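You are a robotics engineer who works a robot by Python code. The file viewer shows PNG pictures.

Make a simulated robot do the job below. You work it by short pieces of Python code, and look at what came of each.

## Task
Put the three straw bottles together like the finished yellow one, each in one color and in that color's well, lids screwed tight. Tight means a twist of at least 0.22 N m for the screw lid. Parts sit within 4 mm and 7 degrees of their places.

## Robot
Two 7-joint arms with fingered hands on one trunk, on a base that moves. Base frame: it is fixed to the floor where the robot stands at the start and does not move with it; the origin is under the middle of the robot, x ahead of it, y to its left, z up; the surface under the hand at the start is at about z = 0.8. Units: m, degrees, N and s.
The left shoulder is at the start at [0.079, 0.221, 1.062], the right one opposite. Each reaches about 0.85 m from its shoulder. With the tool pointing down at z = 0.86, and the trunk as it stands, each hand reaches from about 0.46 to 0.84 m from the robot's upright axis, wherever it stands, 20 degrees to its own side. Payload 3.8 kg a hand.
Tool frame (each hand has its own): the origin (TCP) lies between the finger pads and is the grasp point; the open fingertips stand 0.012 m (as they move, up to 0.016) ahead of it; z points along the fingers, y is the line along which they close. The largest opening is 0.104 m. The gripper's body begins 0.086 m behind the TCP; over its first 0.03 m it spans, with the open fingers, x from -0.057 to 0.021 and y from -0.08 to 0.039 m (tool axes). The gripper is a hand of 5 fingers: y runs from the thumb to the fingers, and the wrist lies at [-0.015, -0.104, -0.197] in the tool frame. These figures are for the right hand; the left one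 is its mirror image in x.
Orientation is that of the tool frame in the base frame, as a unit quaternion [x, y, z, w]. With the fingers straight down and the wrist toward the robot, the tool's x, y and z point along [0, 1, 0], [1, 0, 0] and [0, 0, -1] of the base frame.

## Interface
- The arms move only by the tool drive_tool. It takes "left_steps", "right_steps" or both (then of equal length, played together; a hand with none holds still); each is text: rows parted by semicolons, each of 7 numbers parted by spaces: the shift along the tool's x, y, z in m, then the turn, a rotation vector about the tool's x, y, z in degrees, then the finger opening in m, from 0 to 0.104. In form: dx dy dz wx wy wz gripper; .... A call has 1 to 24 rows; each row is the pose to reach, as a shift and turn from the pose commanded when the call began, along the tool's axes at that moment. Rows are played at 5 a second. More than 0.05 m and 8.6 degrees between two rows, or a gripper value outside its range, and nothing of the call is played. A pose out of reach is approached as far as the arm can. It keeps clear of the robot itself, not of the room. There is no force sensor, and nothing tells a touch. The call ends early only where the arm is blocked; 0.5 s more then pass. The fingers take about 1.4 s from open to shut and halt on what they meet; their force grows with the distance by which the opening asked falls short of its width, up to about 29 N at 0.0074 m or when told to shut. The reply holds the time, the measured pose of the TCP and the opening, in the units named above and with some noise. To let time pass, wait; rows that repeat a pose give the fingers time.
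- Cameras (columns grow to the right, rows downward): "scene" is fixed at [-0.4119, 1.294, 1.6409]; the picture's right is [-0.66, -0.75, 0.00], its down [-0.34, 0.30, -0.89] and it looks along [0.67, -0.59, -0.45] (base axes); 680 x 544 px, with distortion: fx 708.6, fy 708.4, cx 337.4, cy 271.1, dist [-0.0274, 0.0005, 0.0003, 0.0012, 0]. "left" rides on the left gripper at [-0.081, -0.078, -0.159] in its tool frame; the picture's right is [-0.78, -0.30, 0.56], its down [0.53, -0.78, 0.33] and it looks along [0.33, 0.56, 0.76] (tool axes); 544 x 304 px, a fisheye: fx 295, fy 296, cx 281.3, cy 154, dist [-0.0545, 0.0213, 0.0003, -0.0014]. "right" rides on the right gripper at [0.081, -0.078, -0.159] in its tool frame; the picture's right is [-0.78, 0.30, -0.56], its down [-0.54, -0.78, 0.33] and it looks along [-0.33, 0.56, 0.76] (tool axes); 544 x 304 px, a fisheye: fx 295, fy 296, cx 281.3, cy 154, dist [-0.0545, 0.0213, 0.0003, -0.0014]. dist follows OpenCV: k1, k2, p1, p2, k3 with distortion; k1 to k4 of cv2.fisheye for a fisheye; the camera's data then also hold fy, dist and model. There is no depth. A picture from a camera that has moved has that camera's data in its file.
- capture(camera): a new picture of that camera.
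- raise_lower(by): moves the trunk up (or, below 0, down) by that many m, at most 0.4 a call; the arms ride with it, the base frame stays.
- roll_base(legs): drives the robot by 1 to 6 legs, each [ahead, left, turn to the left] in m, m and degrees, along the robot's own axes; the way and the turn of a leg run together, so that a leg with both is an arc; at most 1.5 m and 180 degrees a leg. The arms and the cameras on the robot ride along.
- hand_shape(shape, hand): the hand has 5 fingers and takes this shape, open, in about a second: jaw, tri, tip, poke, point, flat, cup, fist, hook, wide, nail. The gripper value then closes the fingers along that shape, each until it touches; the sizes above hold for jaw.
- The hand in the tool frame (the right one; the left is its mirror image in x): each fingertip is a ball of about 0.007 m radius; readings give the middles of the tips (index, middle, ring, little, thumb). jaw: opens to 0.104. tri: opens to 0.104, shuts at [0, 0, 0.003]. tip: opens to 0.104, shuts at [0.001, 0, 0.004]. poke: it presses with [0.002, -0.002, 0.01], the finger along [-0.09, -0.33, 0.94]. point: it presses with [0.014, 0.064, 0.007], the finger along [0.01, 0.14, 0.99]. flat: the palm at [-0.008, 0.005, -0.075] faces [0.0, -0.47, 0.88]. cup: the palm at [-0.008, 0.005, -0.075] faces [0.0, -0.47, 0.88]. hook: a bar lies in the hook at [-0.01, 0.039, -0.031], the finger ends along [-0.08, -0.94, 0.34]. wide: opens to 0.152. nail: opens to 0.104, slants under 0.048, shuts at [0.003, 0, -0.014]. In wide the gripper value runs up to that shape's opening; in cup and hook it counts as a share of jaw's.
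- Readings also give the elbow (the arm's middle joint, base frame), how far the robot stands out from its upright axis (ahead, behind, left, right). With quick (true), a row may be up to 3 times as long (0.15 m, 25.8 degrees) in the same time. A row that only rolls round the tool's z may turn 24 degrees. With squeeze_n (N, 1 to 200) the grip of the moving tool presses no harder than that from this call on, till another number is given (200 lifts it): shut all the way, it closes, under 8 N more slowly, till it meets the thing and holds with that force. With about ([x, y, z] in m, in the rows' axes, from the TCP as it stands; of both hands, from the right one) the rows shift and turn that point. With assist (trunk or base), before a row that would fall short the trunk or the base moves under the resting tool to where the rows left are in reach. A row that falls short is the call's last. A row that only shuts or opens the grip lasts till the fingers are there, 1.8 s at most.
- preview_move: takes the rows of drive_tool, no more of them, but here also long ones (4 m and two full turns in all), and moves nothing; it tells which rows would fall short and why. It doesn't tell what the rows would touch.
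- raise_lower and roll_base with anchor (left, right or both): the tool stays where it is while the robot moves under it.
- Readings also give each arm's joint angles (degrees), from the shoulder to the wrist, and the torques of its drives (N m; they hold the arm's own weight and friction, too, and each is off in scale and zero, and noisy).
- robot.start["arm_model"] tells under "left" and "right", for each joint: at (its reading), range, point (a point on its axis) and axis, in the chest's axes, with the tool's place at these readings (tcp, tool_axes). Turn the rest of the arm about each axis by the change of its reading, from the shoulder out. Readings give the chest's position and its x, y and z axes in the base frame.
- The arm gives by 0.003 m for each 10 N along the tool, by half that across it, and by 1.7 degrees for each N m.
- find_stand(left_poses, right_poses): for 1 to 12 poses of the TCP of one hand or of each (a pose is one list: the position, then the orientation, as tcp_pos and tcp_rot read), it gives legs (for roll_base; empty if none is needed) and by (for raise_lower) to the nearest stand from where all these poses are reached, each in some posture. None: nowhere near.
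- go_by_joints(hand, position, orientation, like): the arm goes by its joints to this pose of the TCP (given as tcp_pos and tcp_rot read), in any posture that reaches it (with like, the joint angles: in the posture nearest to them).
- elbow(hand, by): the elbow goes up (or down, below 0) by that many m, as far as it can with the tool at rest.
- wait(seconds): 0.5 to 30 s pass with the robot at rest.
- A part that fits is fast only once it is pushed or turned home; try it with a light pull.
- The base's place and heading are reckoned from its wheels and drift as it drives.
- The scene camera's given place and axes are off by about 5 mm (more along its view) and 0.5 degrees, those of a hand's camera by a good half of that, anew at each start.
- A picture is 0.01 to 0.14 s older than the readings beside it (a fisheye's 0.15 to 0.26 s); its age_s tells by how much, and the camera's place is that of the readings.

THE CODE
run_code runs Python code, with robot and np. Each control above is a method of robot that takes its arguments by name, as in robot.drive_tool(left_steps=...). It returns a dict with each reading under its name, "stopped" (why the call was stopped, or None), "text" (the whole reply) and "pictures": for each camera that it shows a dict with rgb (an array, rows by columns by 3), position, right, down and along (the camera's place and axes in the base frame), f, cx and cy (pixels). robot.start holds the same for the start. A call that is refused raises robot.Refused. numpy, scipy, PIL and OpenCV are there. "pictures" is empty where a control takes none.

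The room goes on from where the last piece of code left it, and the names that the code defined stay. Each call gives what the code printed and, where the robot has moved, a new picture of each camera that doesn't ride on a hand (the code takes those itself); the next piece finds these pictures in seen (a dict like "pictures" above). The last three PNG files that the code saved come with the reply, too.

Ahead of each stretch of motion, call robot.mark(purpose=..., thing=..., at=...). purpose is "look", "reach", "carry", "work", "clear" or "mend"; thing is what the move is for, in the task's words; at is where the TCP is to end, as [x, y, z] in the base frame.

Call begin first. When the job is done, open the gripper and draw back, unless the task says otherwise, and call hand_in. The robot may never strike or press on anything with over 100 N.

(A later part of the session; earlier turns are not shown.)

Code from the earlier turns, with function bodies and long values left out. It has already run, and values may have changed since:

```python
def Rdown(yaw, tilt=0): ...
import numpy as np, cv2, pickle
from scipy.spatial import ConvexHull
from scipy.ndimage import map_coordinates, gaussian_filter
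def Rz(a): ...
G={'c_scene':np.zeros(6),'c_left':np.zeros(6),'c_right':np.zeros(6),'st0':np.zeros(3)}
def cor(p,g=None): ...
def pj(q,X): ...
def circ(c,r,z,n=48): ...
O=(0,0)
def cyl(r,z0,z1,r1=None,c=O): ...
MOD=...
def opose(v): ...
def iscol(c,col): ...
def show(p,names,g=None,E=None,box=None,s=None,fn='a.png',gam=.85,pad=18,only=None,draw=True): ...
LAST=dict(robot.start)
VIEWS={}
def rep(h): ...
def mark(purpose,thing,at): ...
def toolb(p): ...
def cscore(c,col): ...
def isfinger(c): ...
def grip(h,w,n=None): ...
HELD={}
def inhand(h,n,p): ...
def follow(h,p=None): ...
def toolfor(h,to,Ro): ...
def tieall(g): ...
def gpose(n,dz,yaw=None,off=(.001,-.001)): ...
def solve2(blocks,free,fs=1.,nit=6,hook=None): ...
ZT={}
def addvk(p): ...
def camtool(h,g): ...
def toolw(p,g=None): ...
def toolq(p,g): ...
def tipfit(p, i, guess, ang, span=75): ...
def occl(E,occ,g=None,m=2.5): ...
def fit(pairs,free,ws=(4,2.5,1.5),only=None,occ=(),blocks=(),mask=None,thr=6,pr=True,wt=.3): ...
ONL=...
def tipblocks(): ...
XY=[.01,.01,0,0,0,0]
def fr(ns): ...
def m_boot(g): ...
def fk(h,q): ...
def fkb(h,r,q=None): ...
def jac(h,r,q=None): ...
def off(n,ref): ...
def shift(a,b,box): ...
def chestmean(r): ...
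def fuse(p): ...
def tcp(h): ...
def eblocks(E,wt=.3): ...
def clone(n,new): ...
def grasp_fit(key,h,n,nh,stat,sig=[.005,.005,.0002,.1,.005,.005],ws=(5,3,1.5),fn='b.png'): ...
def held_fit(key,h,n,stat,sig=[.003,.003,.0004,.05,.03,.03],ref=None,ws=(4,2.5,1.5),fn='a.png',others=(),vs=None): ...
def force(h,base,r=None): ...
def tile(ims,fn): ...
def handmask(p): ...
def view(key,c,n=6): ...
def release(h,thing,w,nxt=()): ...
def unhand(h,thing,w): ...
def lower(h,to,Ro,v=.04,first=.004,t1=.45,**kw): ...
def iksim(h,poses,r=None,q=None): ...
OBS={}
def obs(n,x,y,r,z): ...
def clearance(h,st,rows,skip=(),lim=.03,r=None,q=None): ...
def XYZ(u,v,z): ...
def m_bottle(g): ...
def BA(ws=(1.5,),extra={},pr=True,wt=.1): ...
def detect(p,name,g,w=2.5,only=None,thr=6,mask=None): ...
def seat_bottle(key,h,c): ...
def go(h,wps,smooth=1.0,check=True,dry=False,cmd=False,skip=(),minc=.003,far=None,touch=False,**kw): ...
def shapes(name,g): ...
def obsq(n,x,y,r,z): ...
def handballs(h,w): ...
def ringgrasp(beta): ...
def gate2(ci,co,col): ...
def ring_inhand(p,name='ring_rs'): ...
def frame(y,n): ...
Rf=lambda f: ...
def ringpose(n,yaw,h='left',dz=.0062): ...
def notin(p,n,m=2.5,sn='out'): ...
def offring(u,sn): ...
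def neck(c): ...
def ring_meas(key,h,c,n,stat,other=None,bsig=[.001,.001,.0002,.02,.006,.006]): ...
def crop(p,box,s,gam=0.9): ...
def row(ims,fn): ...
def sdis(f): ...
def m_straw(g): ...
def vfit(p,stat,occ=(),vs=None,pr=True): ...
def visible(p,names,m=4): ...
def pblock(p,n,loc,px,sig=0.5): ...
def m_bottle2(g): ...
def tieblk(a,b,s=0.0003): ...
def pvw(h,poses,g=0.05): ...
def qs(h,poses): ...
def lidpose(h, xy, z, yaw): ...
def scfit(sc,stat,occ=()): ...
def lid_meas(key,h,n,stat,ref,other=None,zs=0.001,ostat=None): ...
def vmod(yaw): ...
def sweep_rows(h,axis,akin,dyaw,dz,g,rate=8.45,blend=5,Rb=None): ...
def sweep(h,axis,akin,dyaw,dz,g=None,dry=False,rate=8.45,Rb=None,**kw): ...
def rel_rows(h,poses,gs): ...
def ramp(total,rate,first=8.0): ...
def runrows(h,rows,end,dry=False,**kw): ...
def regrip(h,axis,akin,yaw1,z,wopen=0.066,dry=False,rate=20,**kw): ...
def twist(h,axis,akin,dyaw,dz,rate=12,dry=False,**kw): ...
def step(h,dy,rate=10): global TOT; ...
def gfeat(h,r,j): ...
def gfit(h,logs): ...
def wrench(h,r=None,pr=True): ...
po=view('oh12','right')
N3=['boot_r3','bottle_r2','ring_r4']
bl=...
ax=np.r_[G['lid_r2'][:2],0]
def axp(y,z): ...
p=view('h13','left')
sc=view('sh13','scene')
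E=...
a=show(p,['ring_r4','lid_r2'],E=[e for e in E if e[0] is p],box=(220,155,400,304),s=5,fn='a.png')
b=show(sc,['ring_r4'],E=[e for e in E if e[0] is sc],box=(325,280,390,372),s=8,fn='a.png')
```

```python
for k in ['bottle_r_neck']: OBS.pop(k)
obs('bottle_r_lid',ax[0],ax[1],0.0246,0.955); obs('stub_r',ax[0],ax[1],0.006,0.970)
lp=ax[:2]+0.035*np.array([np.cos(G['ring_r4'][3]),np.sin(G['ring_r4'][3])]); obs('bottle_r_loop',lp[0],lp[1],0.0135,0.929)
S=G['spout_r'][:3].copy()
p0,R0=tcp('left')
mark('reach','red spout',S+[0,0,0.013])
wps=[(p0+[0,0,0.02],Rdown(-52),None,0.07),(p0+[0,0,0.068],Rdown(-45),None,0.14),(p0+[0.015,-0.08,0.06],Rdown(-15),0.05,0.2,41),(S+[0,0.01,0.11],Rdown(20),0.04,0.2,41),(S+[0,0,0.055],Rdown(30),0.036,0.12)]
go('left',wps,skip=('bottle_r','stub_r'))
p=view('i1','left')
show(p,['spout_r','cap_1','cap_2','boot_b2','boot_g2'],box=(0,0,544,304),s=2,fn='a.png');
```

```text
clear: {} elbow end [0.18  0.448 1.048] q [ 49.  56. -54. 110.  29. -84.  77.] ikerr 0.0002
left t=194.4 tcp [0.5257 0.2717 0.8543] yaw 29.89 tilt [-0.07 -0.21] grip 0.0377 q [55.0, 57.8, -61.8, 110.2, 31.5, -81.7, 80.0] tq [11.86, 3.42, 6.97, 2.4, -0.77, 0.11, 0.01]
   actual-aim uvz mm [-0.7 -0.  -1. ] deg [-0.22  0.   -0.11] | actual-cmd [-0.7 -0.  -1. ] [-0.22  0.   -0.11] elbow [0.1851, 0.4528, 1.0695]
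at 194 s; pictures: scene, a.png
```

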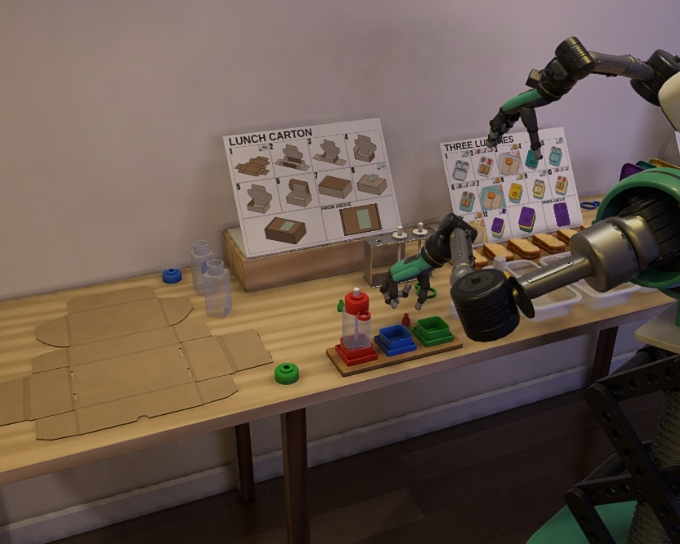

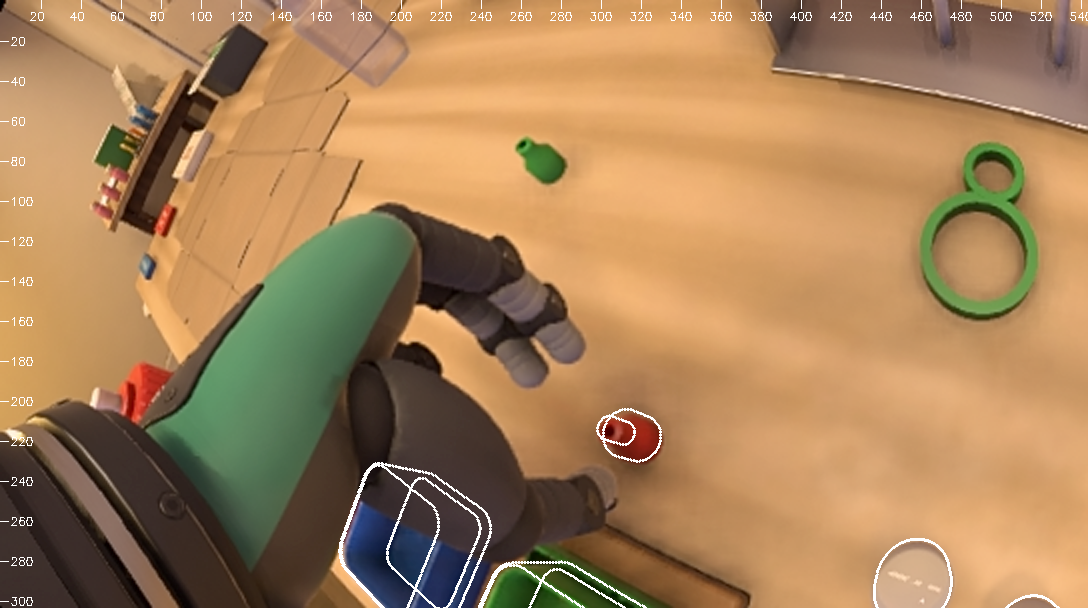

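```python
a=show(p,['spout_r'],box=(290,195,340,240),s=12,fn='a.png',draw=False,gam=0.6)
b=show(p,['spout_g'],box=(248,58,294,103),s=12,fn='a.png',draw=False,gam=0.7)
c=show(VIEWS['h2'],['spout_g'],box=(335,130,395,190),s=9,fn='a.png',draw=False,gam=0.7)
tile([a,b,c],'a.png')
show(p,[],box=(30,0,230,160),s=6,fn='b.png',draw=False);
```

```text
at 194 s; pictures: a.png, b.png
```

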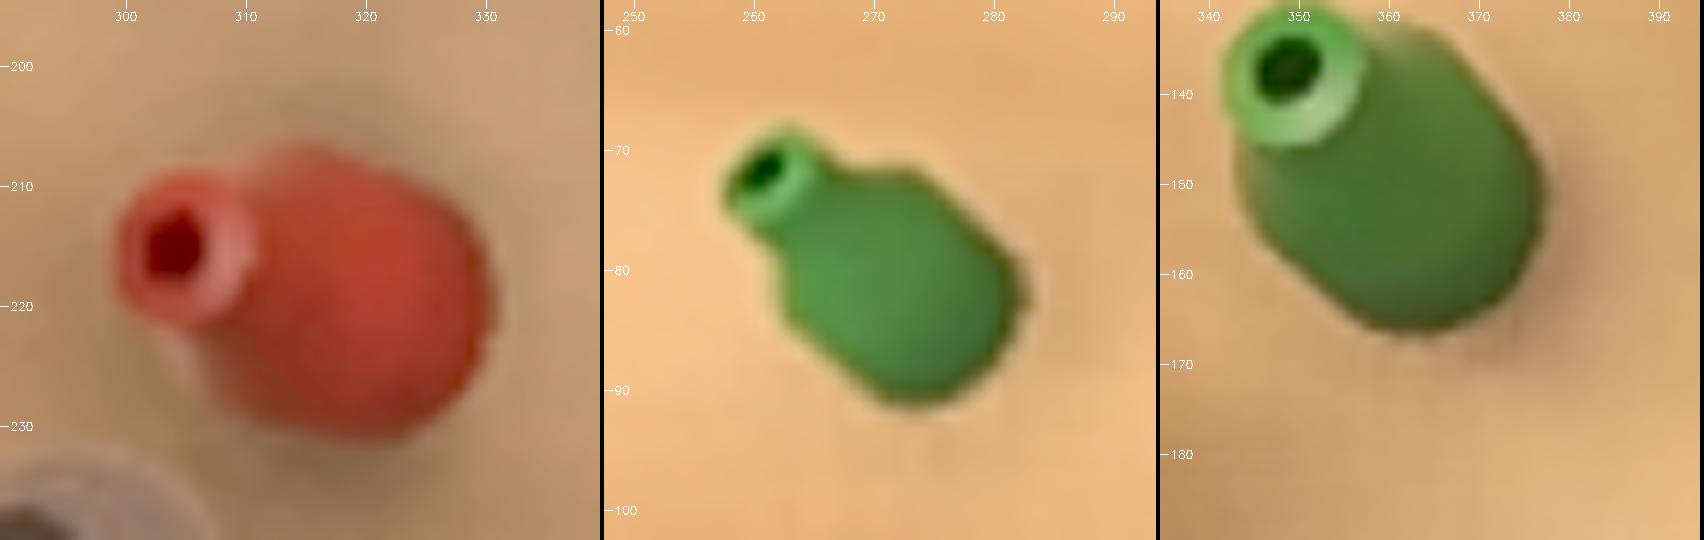

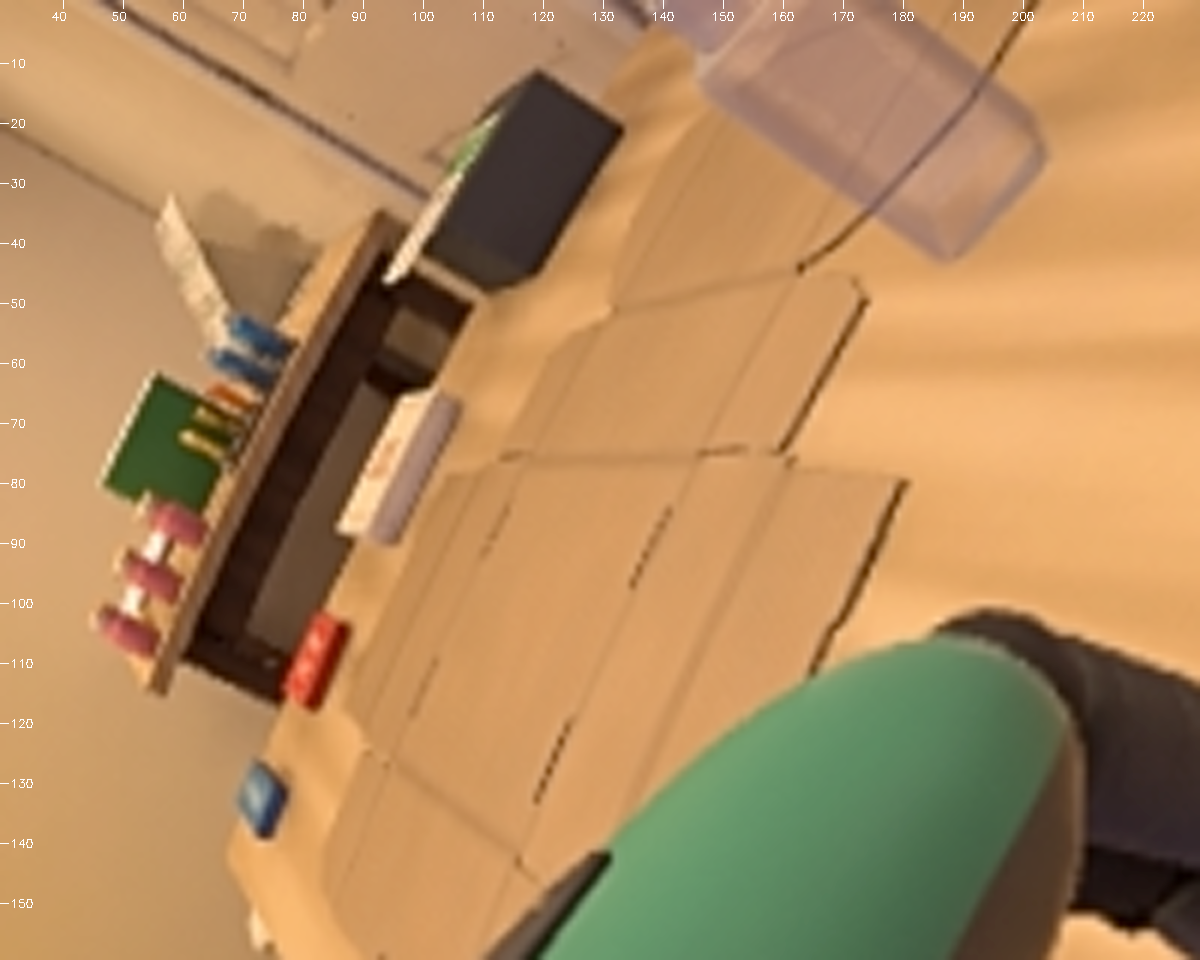

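```python
def m_spout(g):
    r,h,r2,h2,rh=g['d_spout']
    return [('out',[cyl(r,0,h)],1),('tip',[cyl(r2,h2-0.007,h2-0.001)],1),('hole',[circ(O,rh,h2)],0)]
MOD['spout']=m_spout; G['d_spout']=np.array([0.0093,0.0133,0.0049,0.027,0.0023]); ONL['spout']=['out','tip','hole']
vfit(p,['spout_g','ring_g','boot_b2','boot_g2','well_g','spout_r'])
vs=[VIEWS[k] for k in ['i1','h1','h2','g3','g4','g5','h12','h13','f1','f2']]
prs=[(q,visible(q,['spout_r','spout_g'])) for q in vs]
fre={'d_spout':(None,[0.0005,0.002,0.0005,0.002,0.0005]),'spout_r':(None,XY),'spout_g':(None,XY)}
E=fit(prs,fre,ws=(2,1.5,1.2),wt=0.15)
a=show(p,['spout_r'],E=[e for e in E if e[0] is p],box=(290,195,340,240),s=12,fn='a.png',gam=0.6)
b=show(p,['spout_g'],E=[e for e in E if e[0] is p],box=(248,58,294,103),s=12,fn='a.png',gam=0.7)
c=show(VIEWS['h2'],['spout_g'],E=[e for e in E if e[0] is VIEWS['h2']],box=(330,120,390,180),s=9,fn='a.png',gam=0.7)
tile([a,b,c],'a.png')
```

```text
med res 0.220 n 757
v_i1 [ 0.6 -0.5  1.4] [-0.08 -0.01  0.  ] sd [0.2 0.2 0.2] [0.05 0.05 0.05]
med res 0.194 n 979
d_spout [0.0095 0.0135 0.0051 0.027  0.0022] [0.0001 0.0003 0.0001 0.0002 0.0001]
spout_r [0.5263 0.2714 0.8002] [0. 0. 0.] moved [-0.  -0.1  0. ] sd [0.07 0.08 0.  ] [0. 0. 0.]
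spout_g [0.6707 0.3391 0.8002] [0. 0. 0.] moved [-0.4  0.1  0. ] sd [0.07 0.09 0.  ] [0. 0. 0.]
at 194 s; pictures: a.png
```

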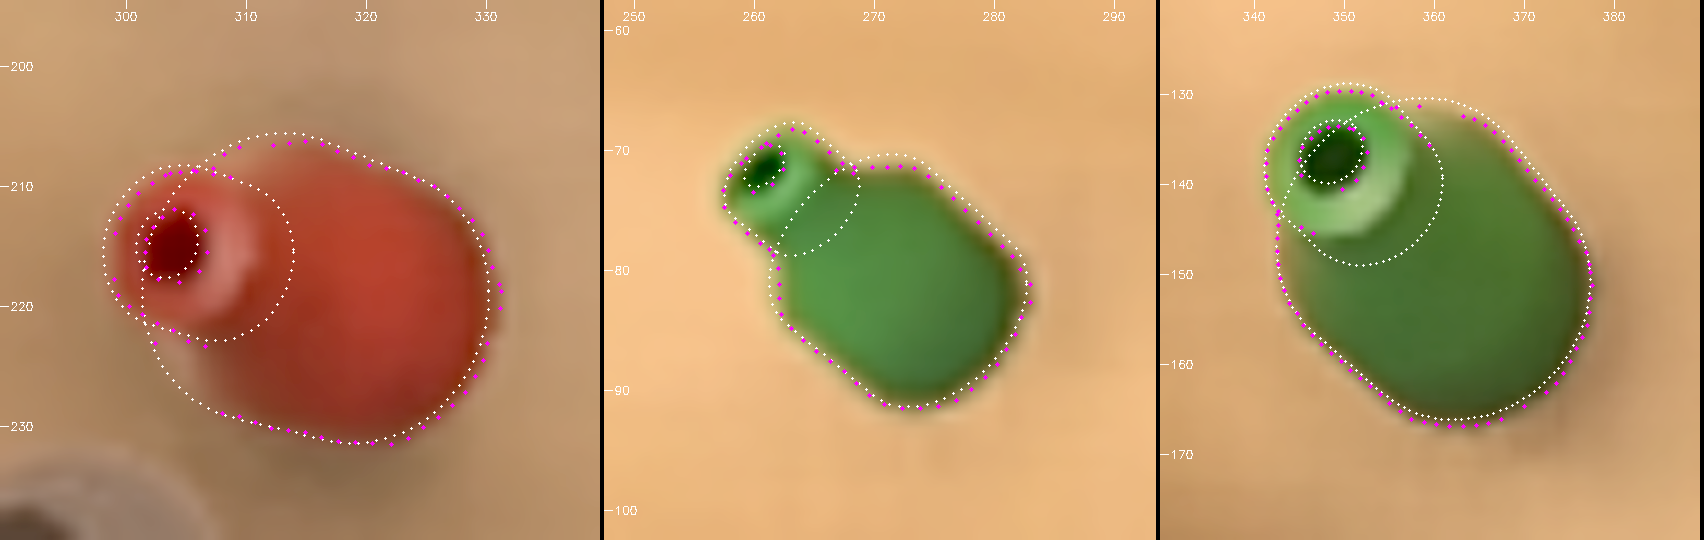

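```python
def m_spout(g):
    r,h,r2,h2,rh=g['d_spout']
    return [('out',[cyl(r,0,h,r-0.0008)],1),('tip',[cyl(r2,h2-0.007,h2-0.001)],1),('hole',[circ(O,rh,h2)],0)]
MOD['spout']=m_spout; G['d_spout'][0]=0.0098
fit(prs,fre,ws=(1.5,1.2),wt=0.15)
OBS.pop('spout_r')
S=G['spout_r'][:3].copy(); Rg=Rdown(30)
go('left',[(S+[0,0,0.0133]-Rg@np.array([0.0,0.0005,0]),Rg,0.034,0.07)])
wrench('left')
grip('left',0.0,12)
p=grasp_fit('i2','left','spout_r','spout_rh',['spout_g','ring_g','well_g','boot_g2'],sig=[0.003,0.003,0.0002,0,0.02,0.02],ws=(4,2.5,1.5))
```

```text
med res 0.230 n 975
d_spout [0.0097 0.0147 0.0052 0.0268 0.0022] [0.0001 0.0003 0.0001 0.0002 0.0001]
spout_r [0.5264 0.2713 0.8002] [0. 0. 0.] moved [ 0.1 -0.1  0. ] sd [0.07 0.09 0.  ] [0. 0. 0.]
spout_g [0.6707 0.3392 0.8002] [0. 0. 0.] moved [-0.   0.1  0. ] sd [0.07 0.1  0.  ] [0. 0. 0.]
   clear: {'boot_g': (21, 'thumb', 6), 'well_g': (22, 'thumb', 6)} elbow end [0.183 0.449 1.049] q [ 51.  55. -63. 107.  27. -78.  82.] ikerr 0.0002
left t=196.0 tcp [0.5256 0.2712 0.8124] yaw 30.30 tilt [0.24 0.21] grip 0.0356 q [52.8, 56.2, -65.4, 106.7, 27.1, -77.5, 83.0] tq [11.69, 3.95, 6.81, 2.58, -0.63, 0.13, -0.03]
   actual-aim uvz mm [-0.5  0.  -1.2] deg [ 0.28 -0.17  0.3 ] | actual-cmd [ 0.1 -0.2 -0.3] [ 0.16 -0.23  0.18] elbow [0.1836, 0.4519, 1.0544]
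F [ 0.1 -0.2  0.4] M [0.05 0.02 0.06] sdMz 0.10 d [-0.39  0.07 -0.15 -0.04  0.05  0.02 -0.03]
left t=197.5 tcp [0.5254 0.2717 0.8126] yaw 30.34 tilt [0.23 0.25] grip 0.01 q [52.8, 56.3, -65.4, 106.7, 27.1, -77.6, 83.0] tq [11.57, 3.77, 6.66, 2.54, -0.68, 0.12, -0.01]
[[-0.0093, 0.011, 0.004], [0.0098, 0.0119, 0.004], [0.0255, -0.0067, -0.0565], [0.036, -0.0078, -0.0623], [0.0001, -0.0134, 0.0022]]
med res 0.120 n 680
v_i2 [ 1.2 -0.2  0.1] [-0.05 -0.02  0.05] sd [0.2 0.2 0.2] [0.05 0.05 0.05]
med res 0.140 n 15
spout_rh [0.5258 0.2721 0.8002] [ 0.   -0.02 -0.03] moved [-0.6  0.9  0. ] sd [0.56 0.35 0.2 ] [0.   1.14 1.09]
in hand spout_rh [ 0.0011 -0.0006  0.0125] yaw -30.34 axis [0.07 0.35]
at 198 s; pictures: scene, b.png
```

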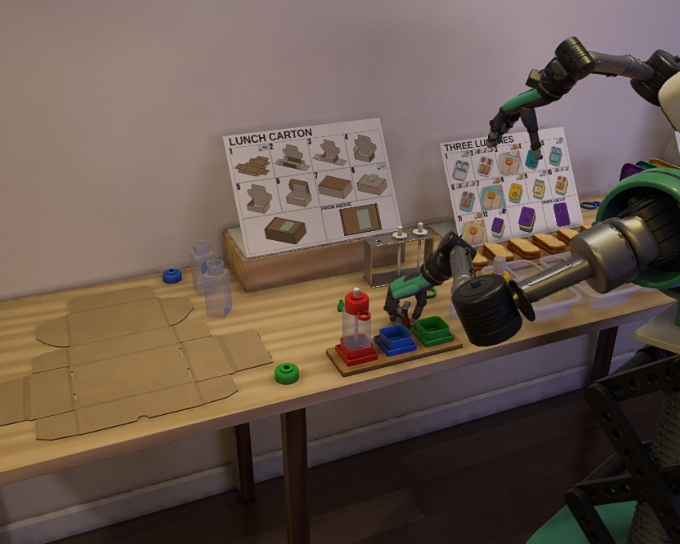

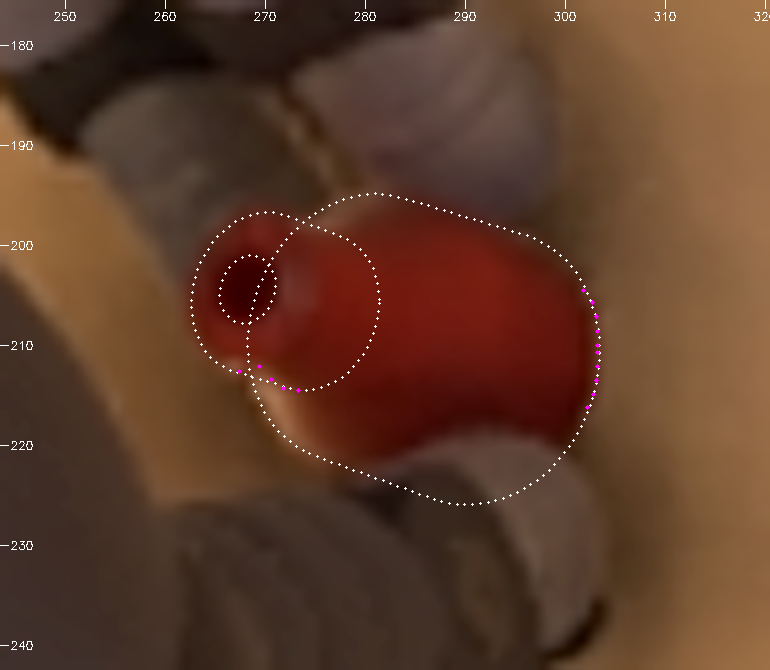

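```python
n='spout_rh'
G['straw_r'][:2]=G['lid_r2'][:2]
p0,R0=tcp('left')
t1,R1=lidpose('left',ax,0.990,30); t2,R2=lidpose('left',ax,0.9755,30)
wps=[(p0+[0,0,0.02],None,None,0.07),(p0+[0,0.02,0.15],None,None,0.2),(t1+[0.008,-0.05,0.008],None,None,0.2),(t1,R1,None,0.12),(t2,R2,None,0.05)]
mark('carry','red spout',np.r_[ax[:2],0.968])
go('left',wps,skip=('stub_r',))
p=view('i3','left'); po=view('oi3','right'); po.pop('hm',None); sc=view('si3','scene')
p.pop('hm',None)
SB=['well_r','well_b','boot_r3','boot_b2','lid_g','lid_r2','ring_r4','spout_g']
follow('left',p); vfit(p,SB,occ=[n],vs=(0,[0.0008,0.0008,0.0005,0.001,0.001,0.001])); follow('left',p)
vfit(po,['well_r','well_b','well_g','boot_g2','boot_b2','spout_g','ring_g'],vs=(0,[0.001,0.001,0.001,0.003,0.003,0.003]))
a=show(p,[n,'lid_r2','straw_r'],box=(250,180,360,260),s=8,fn='a.png',gam=0.65); b=show(p,[n],box=(250,180,360,260),s=8,fn='a.png',draw=False,gam=0.65); tile([a,b],'a.png')
a=show(sc,[n,'lid_r2','straw_r'],box=(335,260,380,320),s=12,fn='b.png'); b=show(po,[n,'straw_r','lid_r2'],box=(0,20,60,80),s=12,fn='b.png'); tile([a,b],'b.png')
```

```text
clear: {'boot_b': (30, 'curl', 0), 'boot_g': (22, 'thumb', 0), 'well_g': (26, 'thumb', 0)} elbow end [0.086 0.513 1.168] q [ 70.  87. -60. 111.  59. -71.  58.] ikerr 0.0002
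left t=200.8 tcp [0.4982 0.4505 0.9894] yaw 30.26 tilt [0.26 0.19] grip 0.0101 q [59.4, 86.2, -49.5, 110.2, 58.2, -72.3, 57.2] tq [8.9, 6.39, 7.89, 0.49, -0.61, 0.43, 0.03]
   actual-aim uvz mm [ 0.7 -0.   1.3] deg [-0.05 -0.01  0.26] | actual-cmd [ 0.7 -0.   1.3] [-0.05 -0.01  0.26] elbow [0.0877, 0.5101, 1.1628]
med res 0.211 n 794
v_i3 [ 0.9 -0.2  0. ] [-0.02 -0.02  0.03] sd [0.3 0.3 0.3] [0.05 0.05 0.05]
med res 0.211 n 536
v_oi3 [-0.2 -0.1  0.3] [-0.02 -0.01  0.04] sd [0.8 0.8 0.8] [0.09 0.08 0.09]
at 201 s; pictures: scene, a.png, b.png
```

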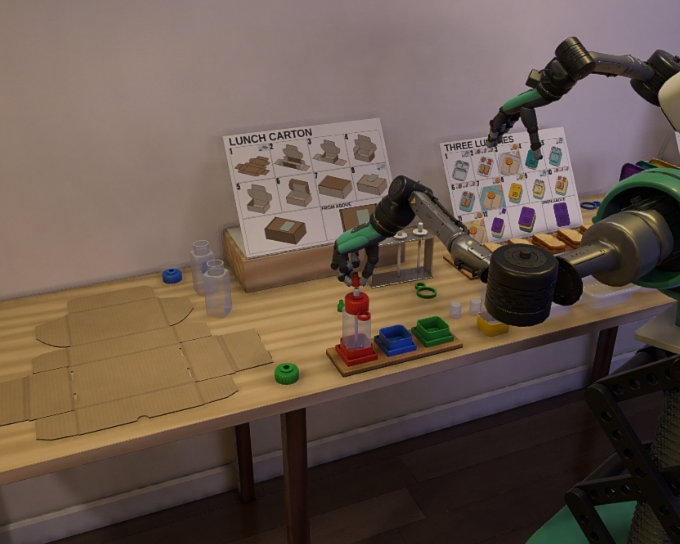

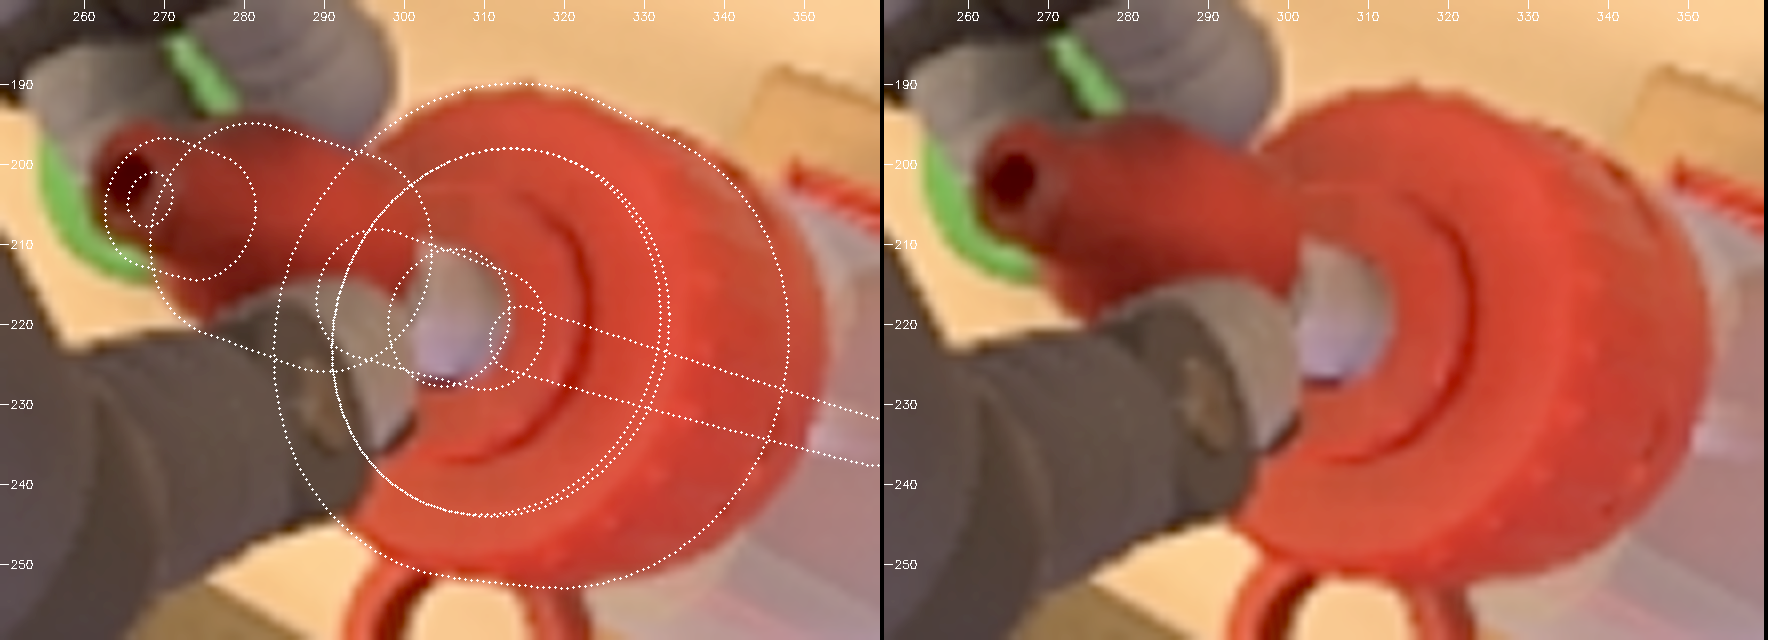

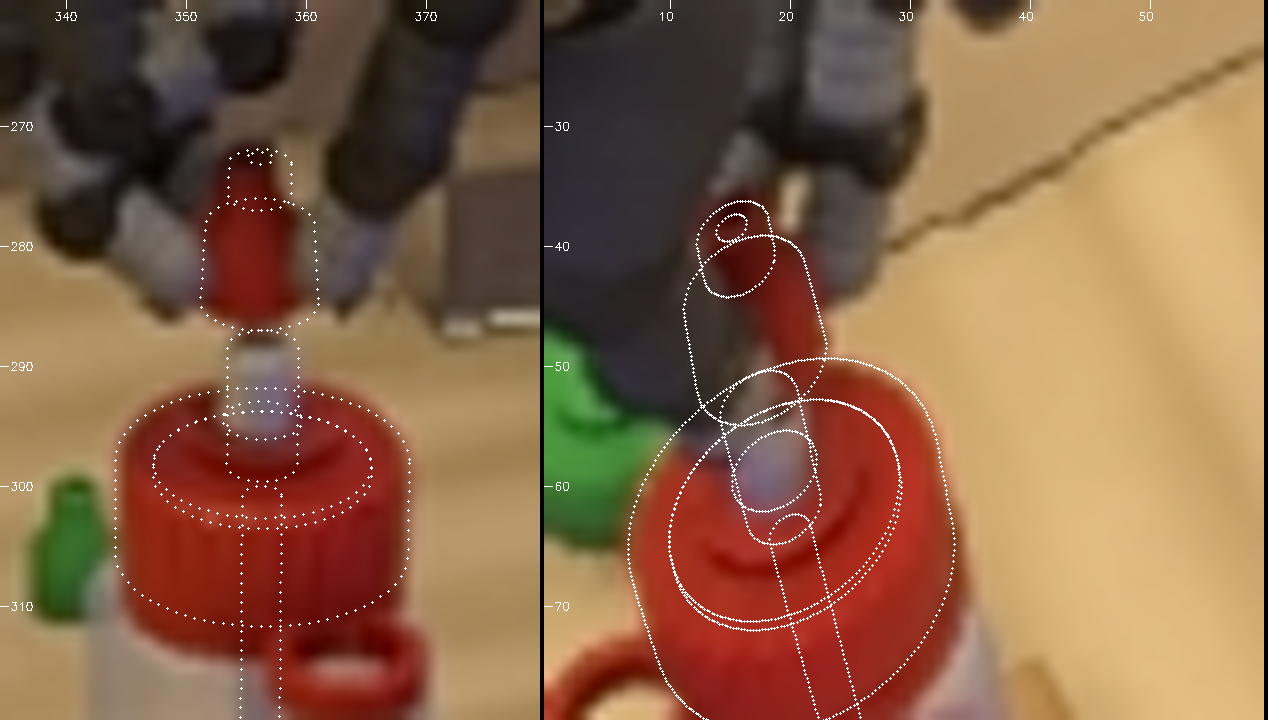

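```python
def phull(q,X):
    P=pj(q,X); H=ConvexHull(P); return P[H.vertices],H.equations
def cedges(p,n,part,col,w=3.0,keep_=None,minc=0.05):
    q=cor(p); sh=shapes(n,G); V,eq=phull(q,sh[part][0][0])
    others=[phull(q,v[0][0])[1] for k,v in sh.items() if k!=part and v[1]]
    img=p['rgb'].astype(float); out=[]
    seg=np.roll(V,-1,0)-V; Ls=np.linalg.norm(seg,axis=1); cum=np.r_[0,np.cumsum(Ls)]
    for s_ in np.arange(0,cum[-1],1.0):
        i=np.searchsorted(cum,s_,side='right')-1; x=V[i]+seg[i]*(s_-cum[i])/Ls[i]; nv=np.array([seg[i,1],-seg[i,0]])/Ls[i]
        if any((e[:,:2]@x+e[:,2]).max()<0.7 for e in others): continue
        ts=np.arange(-w-1.5,w+1.51,0.25); pts=x+ts[:,None]*nv
        c=np.stack([map_coordinates(img[...,k],[pts[:,1],pts[:,0]],order=1,mode='nearest') for k in range(3)],-1)
        sc_=cscore(c,col); d=sc_[:-12]-sc_[12:]; j=np.argmax(d)
        if d[j]<minc or not iscol(c[j],col) or iscol(c[j+12],col): continue
        # locate by rgb mixing
        ci,co=c[j],c[j+12]; f=((c[j:j+13]-ci)@(co-ci))/((co-ci)@(co-ci)); k=np.argmax(f>0.5)
        if k==0: continue
        t=ts[j+k-1]+0.25*(0.5-f[k-1])/(f[k]-f[k-1]); y=x+t*nv
        if keep_ is None or keep_(y,co): out.append(y)
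    return np.array(out).reshape(-1,2)
def hblock(p,n,part,pts,sig=0.5):
    pts=np.array(pts,float); sg=sig*max(1,np.sqrt(len(pts)/8))
    def f(g):
        _,eq=phull(cor(p,g),shapes(n,g)[part][0][0]); return (pts@eq[:,:2].T+eq[:,2]).max(1)/sg
    return (f,[n],0)
def darkc(p,c,r=5):
    g=gaussian_filter(p['rgb'].astype(float).sum(-1),0.5); c=np.array(c,float)
    for it in range(4):
        yy,xx=np.mgrid[int(c[1])-8:int(c[1])+9,int(c[0])-8:int(c[0])+9]; m=np.hypot(xx-c[0],yy-c[1])<r; v=g[yy,xx]
        thr=(v[m].min()+np.percentile(v[m],75))/2; wv=np.clip(thr-v,0,None)*m; c=np.array([(wv*xx).sum(),(wv*yy).sum()])/wv.sum()
    return c
def marks(p,names,pts,box,s,gam=0.65):
    a=show(p,names,box=box,s=s,fn='tmp.png',gam=gam).copy()
    import cv2
    for x in pts: cv2.circle(a,(int((x[0]-box[0]+0.5)*s),int((x[1]-box[1]+0.5)*s)),2,(0,255,255),-1)
    return a
hc=darkc(p,(265.6,201.8)); print(hc)
def notthumb(y,co): return not (y[1]>211 and y[0]<303 and isfinger(co)) 
for it in range(2):
    e1=cedges(p,n,'out','r',keep_=notthumb); e2=cedges(p,n,'tip','r',keep_=notthumb)
    e3=cedges(sc,n,'out','r',w=1.5,keep_=lambda y,co:y[1]>285); e4=cedges(po,n,'out','r',w=1.5,keep_=lambda y,co:y[0]>18 and y[1]<47)
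    bl=[pblock(p,n,(0,0,G['d_spout'][3]),hc,0.3),hblock(p,n,'out',e1),hblock(p,n,'tip',e2)]+([hblock(sc,n,'out',e3,0.7)] if len(e3) else [])+([hblock(po,n,'out',e4,0.7)] if len(e4) else [])
    follow('left',p) if it==0 else None
    g,SD=solve2(bl,{n:(G[n].copy(),[0.002,0.002,0.0007,0,0.06,0.06])}); G.update(g); print(G[n][:3],np.degrees(G[n][3:]),SD[n][:3]*1000,np.degrees(SD[n][3:]))
inhand('left',n,p); print('off',(G[n][:3]-G['lid_r2'][:3])*1000)
tile([marks(p,[n,'lid_r2'],np.r_[e1,e2,hc[None]],(250,180,330,240),10),marks(sc,[n],e3,(340,265,375,305),12),marks(po,[n],e4,(0,25,40,65),12)],'a.png')
```

```text
[265.5074 202.1807]
[0.4988 0.451  0.9771] [-0.074 -4.006  1.507] [0.2374 0.4022 0.3931] [0.     1.0363 0.6298]
[0.4988 0.4505 0.977 ] [-0.074  -5.3467  1.5444] [0.2368 0.3932 0.3841] [0.     1.0361 0.6337]
in hand spout_rh [ 0.0004 -0.0002  0.0123] yaw -30.42 axis [3.83 4.35]
off [ 2.2288 -0.9418 47.0259]
at 201 s; pictures: tmp.png, a.png
```

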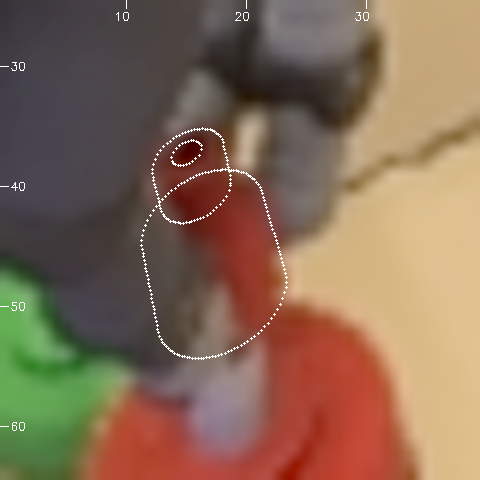

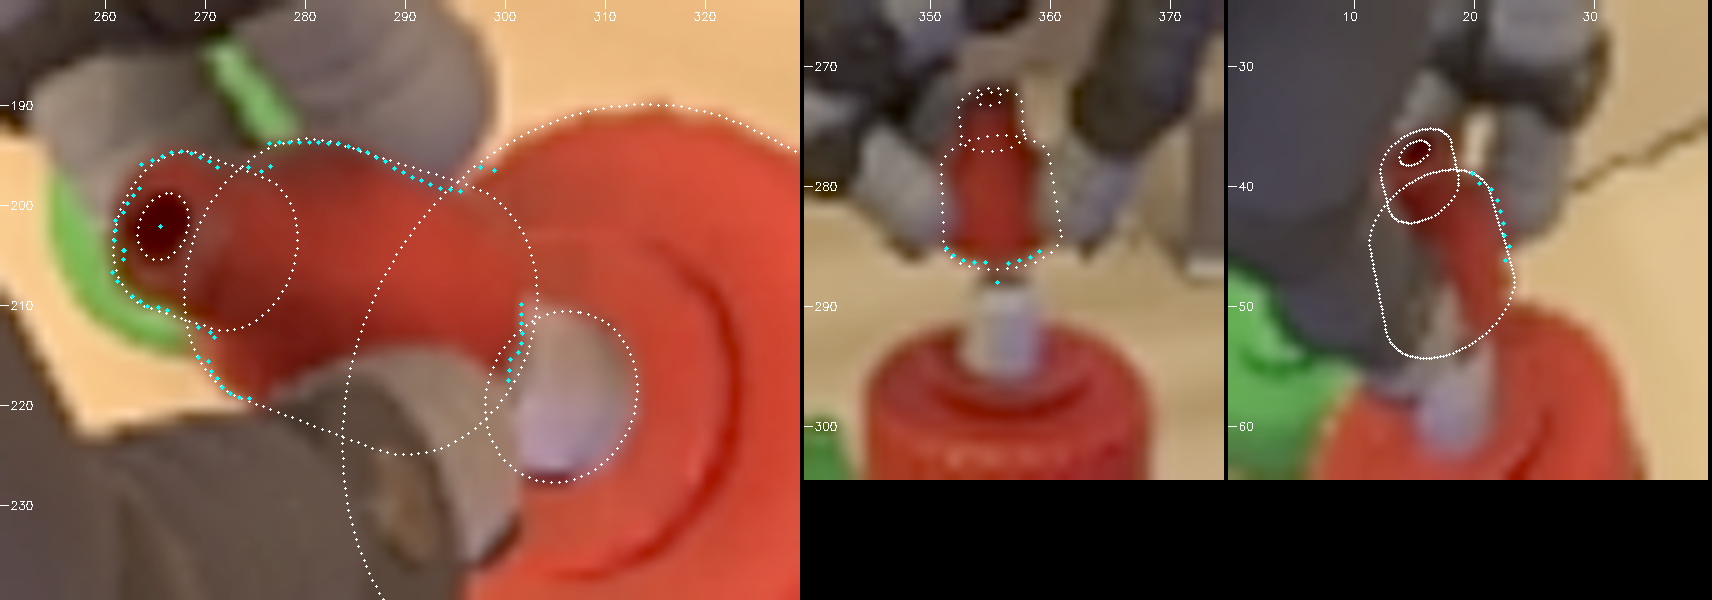

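```python
def notthumb(y,co): return not (y[1]>211 and 276<y[0]<300 and isfinger(co)) and not (y[0]>293 and y[1]<208)
HELD['left']=(n,np.array([0.0011,-0.0006,0.0125]),np.array(Rdown(30.34).T@np.eye(3)))
follow('left',p); pri=G[n].copy()
for it in range(3):
    e1=cedges(p,n,'out','r',keep_=notthumb); e2=cedges(p,n,'tip','r',keep_=notthumb)
    e3=cedges(sc,n,'out','r',w=1.5,keep_=lambda y,co:285<y[1]<287.3); e4=cedges(po,n,'out','r',w=1.5,keep_=lambda y,co:y[0]>18 and y[1]<47)
    bl=[pblock(p,n,(0,0,G['d_spout'][3]),hc,0.3),hblock(p,n,'out',e1,0.3),hblock(p,n,'tip',e2)]+([hblock(sc,n,'out',e3,0.7)] if len(e3) else [])+([hblock(po,n,'out',e4,0.7)] if len(e4) else [])
    g,SD=solve2(bl,{n:(pri,[0.002,0.002,0.0007,0,0.05,0.05])}); G.update(g); print(G[n][:3],np.degrees(G[n][3:]),SD[n][:3]*1000,np.degrees(SD[n][3:]))
inhand('left',n,p); print('off',(G[n][:3]-G['lid_r2'][:3])*1000)
tile([marks(p,[n,'lid_r2'],np.r_[e1,e2,hc[None]],(250,180,330,240),10),marks(sc,[n],e3,(340,265,375,305),12),marks(po,[n],e4,(0,25,40,65),12)],'a.png')
import os; os.remove('tmp.png')
```

```text
[0.4988 0.4513 0.9769] [-0.0746 -3.4502  1.6186] [0.1798 0.3099 0.3804] [0.     0.7967 0.5402]
[0.4988 0.451  0.9766] [-0.0746 -4.6668  1.6713] [0.1827 0.3148 0.3803] [0.     0.8    0.5537]
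[0.4987 0.4511 0.9768] [-0.0746 -4.472   1.8252] [0.1801 0.3071 0.3726] [0.     0.8027 0.5467]
in hand spout_rh [ 0.0009 -0.      0.0126] yaw -30.42 axis [2.94 4.15]
off [ 2.1659 -0.4248 46.7608]
at 201 s; pictures: a.png
```

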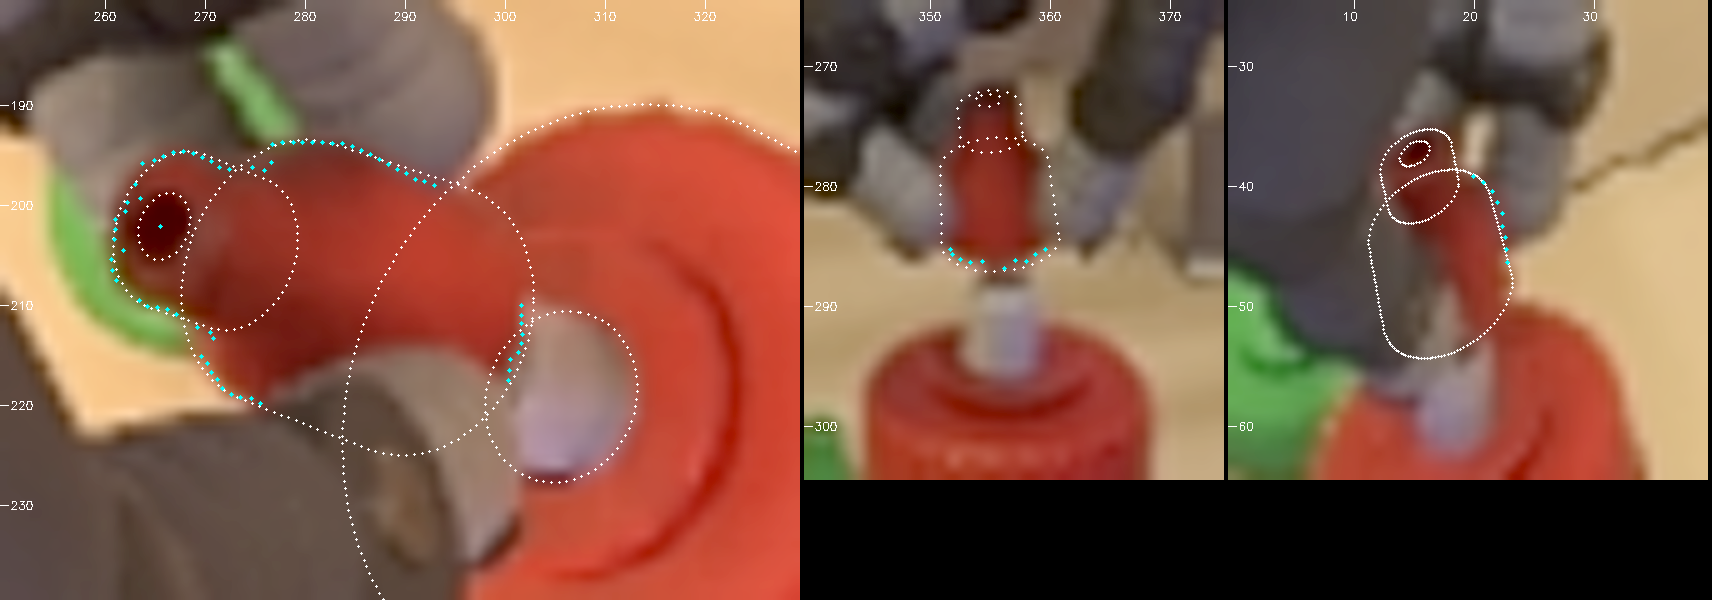

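```python
def m_spout(g):
    r,h,r2,h2,rh,rt,z0=g['d_spout']
    return [('out',[cyl(r,z0,h,rt)],1),('tip',[cyl(r2,h2-0.007,h2-0.001)],1),('hole',[circ(O,rh,h2)],0)]
MOD['spout']=m_spout; G['d_spout']=np.r_[G['d_spout'][:5],G['d_spout'][0]-0.0008,0.0]
def hb2(p,n,part,pts,sig=0.5):
    f,k,w=hblock(p,n,part,pts,sig); return (f,[n,'d_'+n.split('_')[0]],0)
def pb2(p,n,px,sig=0.3):
    def f(g):
        Ro,to=opose(g[n]); return (pj(cor(p,g),(to+Ro@np.array([0,0,g['d_spout'][3]]))[None])[0]-np.array(px))/sig
    return (f,[n,'d_spout'],0)
clone('spout_r','spout_r0'); ZT.pop('spout_r0',None); G['spout_r0'][:3]=[0.5258,0.2721,0.8002]
sets=[(VIEWS['i2'],'spout_r0','r',lambda y,co: not (y[1]>212 and 278<y[0]<302 and isfinger(co)))]
for i,k in enumerate(['i1','h1','h2','i2']):
    clone('spout_g','spout_g%d'%i); sets.append((VIEWS[k],'spout_g%d'%i,'g',None))
clone('spout_r','spout_r1'); sets.append((VIEWS['i1'],'spout_r1','r',None))
sets.append((p,n,'r',notthumb))
for it in range(3):
    bl=[]; fre={'d_spout':(None,[0.0005,0.002,0.0005,0.001,0,0.0005,0.0005])}; EE=[]
    for q,nn,col,kp in sets:
        a1=cedges(q,nn,'out',col,w=1.5,keep_=kp); a2=cedges(q,nn,'tip',col,w=1.5,keep_=kp); EE.append(np.r_[a1,a2])
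        Ro,to=opose(G[nn]); c=darkc(q,pj(cor(q),(to+Ro@np.array([0,0,G['d_spout'][3]]))[None])[0],r=4)
        bl+=[pb2(q,nn,c)]+([hb2(q,nn,'out',a1,0.25)] if len(a1) else [])+([hb2(q,nn,'tip',a2,0.4)] if len(a2) else [])
        fre[nn]=(G[nn].copy(),[0.002,0.002,0,0,0,0]) if nn!=n else (pri,[0.002,0.002,0.0007,0,0.05,0.05])
    fre['d_spout']=(G['d_spout'].copy(),fre['d_spout'][1])
    bl+=[hb2(sc,n,'out',e3,0.7),hb2(po,n,'out',e4,0.7)]
    g,SD=solve2(bl,fre); G.update(g); print(G['d_spout'],G[n][:3],np.degrees(G[n][3:]))
inhand('left',n,p); print('off',(G[n][:3]-G['lid_r2'][:3])*1000)
tile([marks(p,[n,'lid_r2'],EE[-1],(250,180,320,240),9),marks(VIEWS['i2'],['spout_r0'],EE[0],(250,180,320,240),9),marks(VIEWS['h2'],['spout_g2'],EE[3],(330,120,390,180),9)],'a.png'); os.remove('tmp.png')
```

```text
[ 0.0091  0.013   0.0049  0.0274  0.0022  0.0091 -0.    ] [0.4989 0.451  0.9774] [-0.0746 -2.3231  0.9626]
[0.009  0.0126 0.0049 0.0276 0.0022 0.0091 0.    ] [0.4989 0.4509 0.9774] [-0.0746 -2.3885  0.7289]
[0.009  0.0126 0.0049 0.0276 0.0022 0.0091 0.0001] [0.499  0.451  0.9774] [-0.0746 -1.9195  0.4849]
in hand spout_rh [0.0007 0.0002 0.0119] yaw -30.35 axis [1.41 1.71]
off [ 2.4058 -0.5129 47.3773]
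at 201 s; pictures: a.png
```

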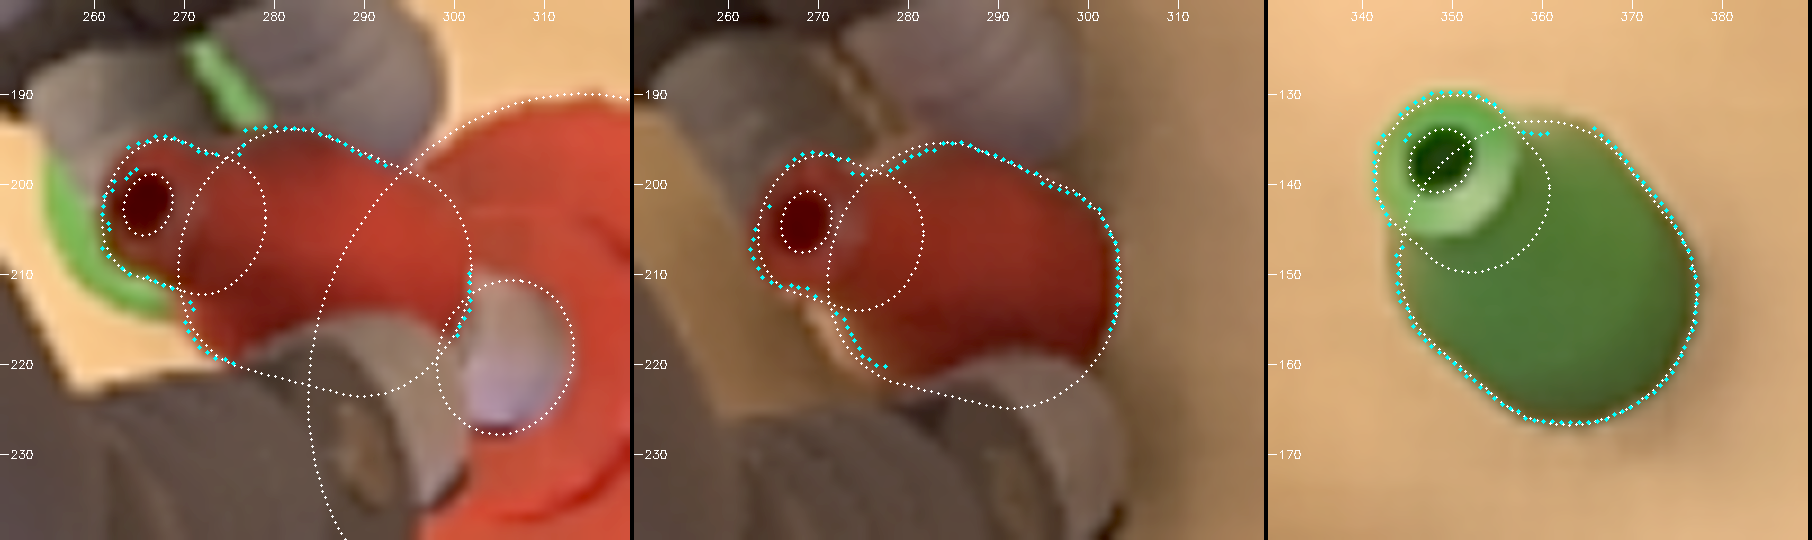

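```python
Ro=Rz(np.degrees(G[n][3]))
mark('work','red spout',[0.4968,0.4516,0.967])
lower('left',np.array([0.4968,0.4516,0.9535]),Ro,v=0.022,first=0.003,t1=0.45,skip=('stub_r','bottle_r'),touch=True)
wrench('left'); print(LAST['left_fingertips'])
p=view('i4','left'); po=view('oi4','right'); po.pop('hm',None); sc=view('si4','scene'); p.pop('hm',None)
follow('left',p); vfit(p,SB,occ=[n],vs=(0,[0.0008,0.0008,0.0005,0.001,0.001,0.001])); follow('left',p); print(G[n])
a=show(p,[n,'lid_r2'],box=(245,175,345,255),s=8,fn='a.png',gam=0.65); b=show(p,[n],box=(245,175,345,255),s=8,fn='a.png',draw=False,gam=0.65); tile([a,b],'a.png')
a=show(sc,[n,'lid_r2'],box=(335,265,380,320),s=13,fn='b.png'); b=show(sc,[n,'lid_r2'],box=(335,265,380,320),s=13,fn='b.png',draw=False,gam=0.65); tile([a,b],'b.png')
```

```text
clear: {} elbow end [0.086 0.513 1.161] q [ 56.  86. -50. 112.  54. -70.  60.] ikerr 0.0004
left t=203.2 tcp [0.4957 0.4506 0.9687] yaw 30.07 tilt [0.64 2.48] grip 0.0099 q [57.0, 86.7, -51.2, 111.9, 53.9, -70.1, 60.0] tq [5.33, 5.59, 5.06, 0.23, -0.09, 0.02, -0.02]
   actual-aim uvz mm [-1.2 -0.3  3.3] deg [ 0.34  0.26 -0.16] | actual-cmd [ 0.2 -0.3  4.1] [0.29 0.22 0.02] elbow [0.0844, 0.5102, 1.1631]
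F [0.2 0.1 6.6] M [-0.04  0.09 -0.04] sdMz 0.10 d [-3.42 -0.84 -2.8  -0.03  0.51 -0.37 -0.01]
[[-0.0092, 0.0095, 0.003], [0.0088, 0.0107, 0.0043], [0.0243, -0.0041, -0.0665], [0.0371, -0.0064, -0.0708], [-0.0016, -0.0127, 0.0028]]
med res 0.183 n 776
v_i4 [ 0.7 -0.6  0.4] [-0.01 -0.03  0.02] sd [0.3 0.3 0.3] [0.05 0.05 0.05]
[ 0.4963  0.4511  0.9571 -0.004   0.0066  0.0021]
at 203 s; pictures: scene, a.png, b.png
```

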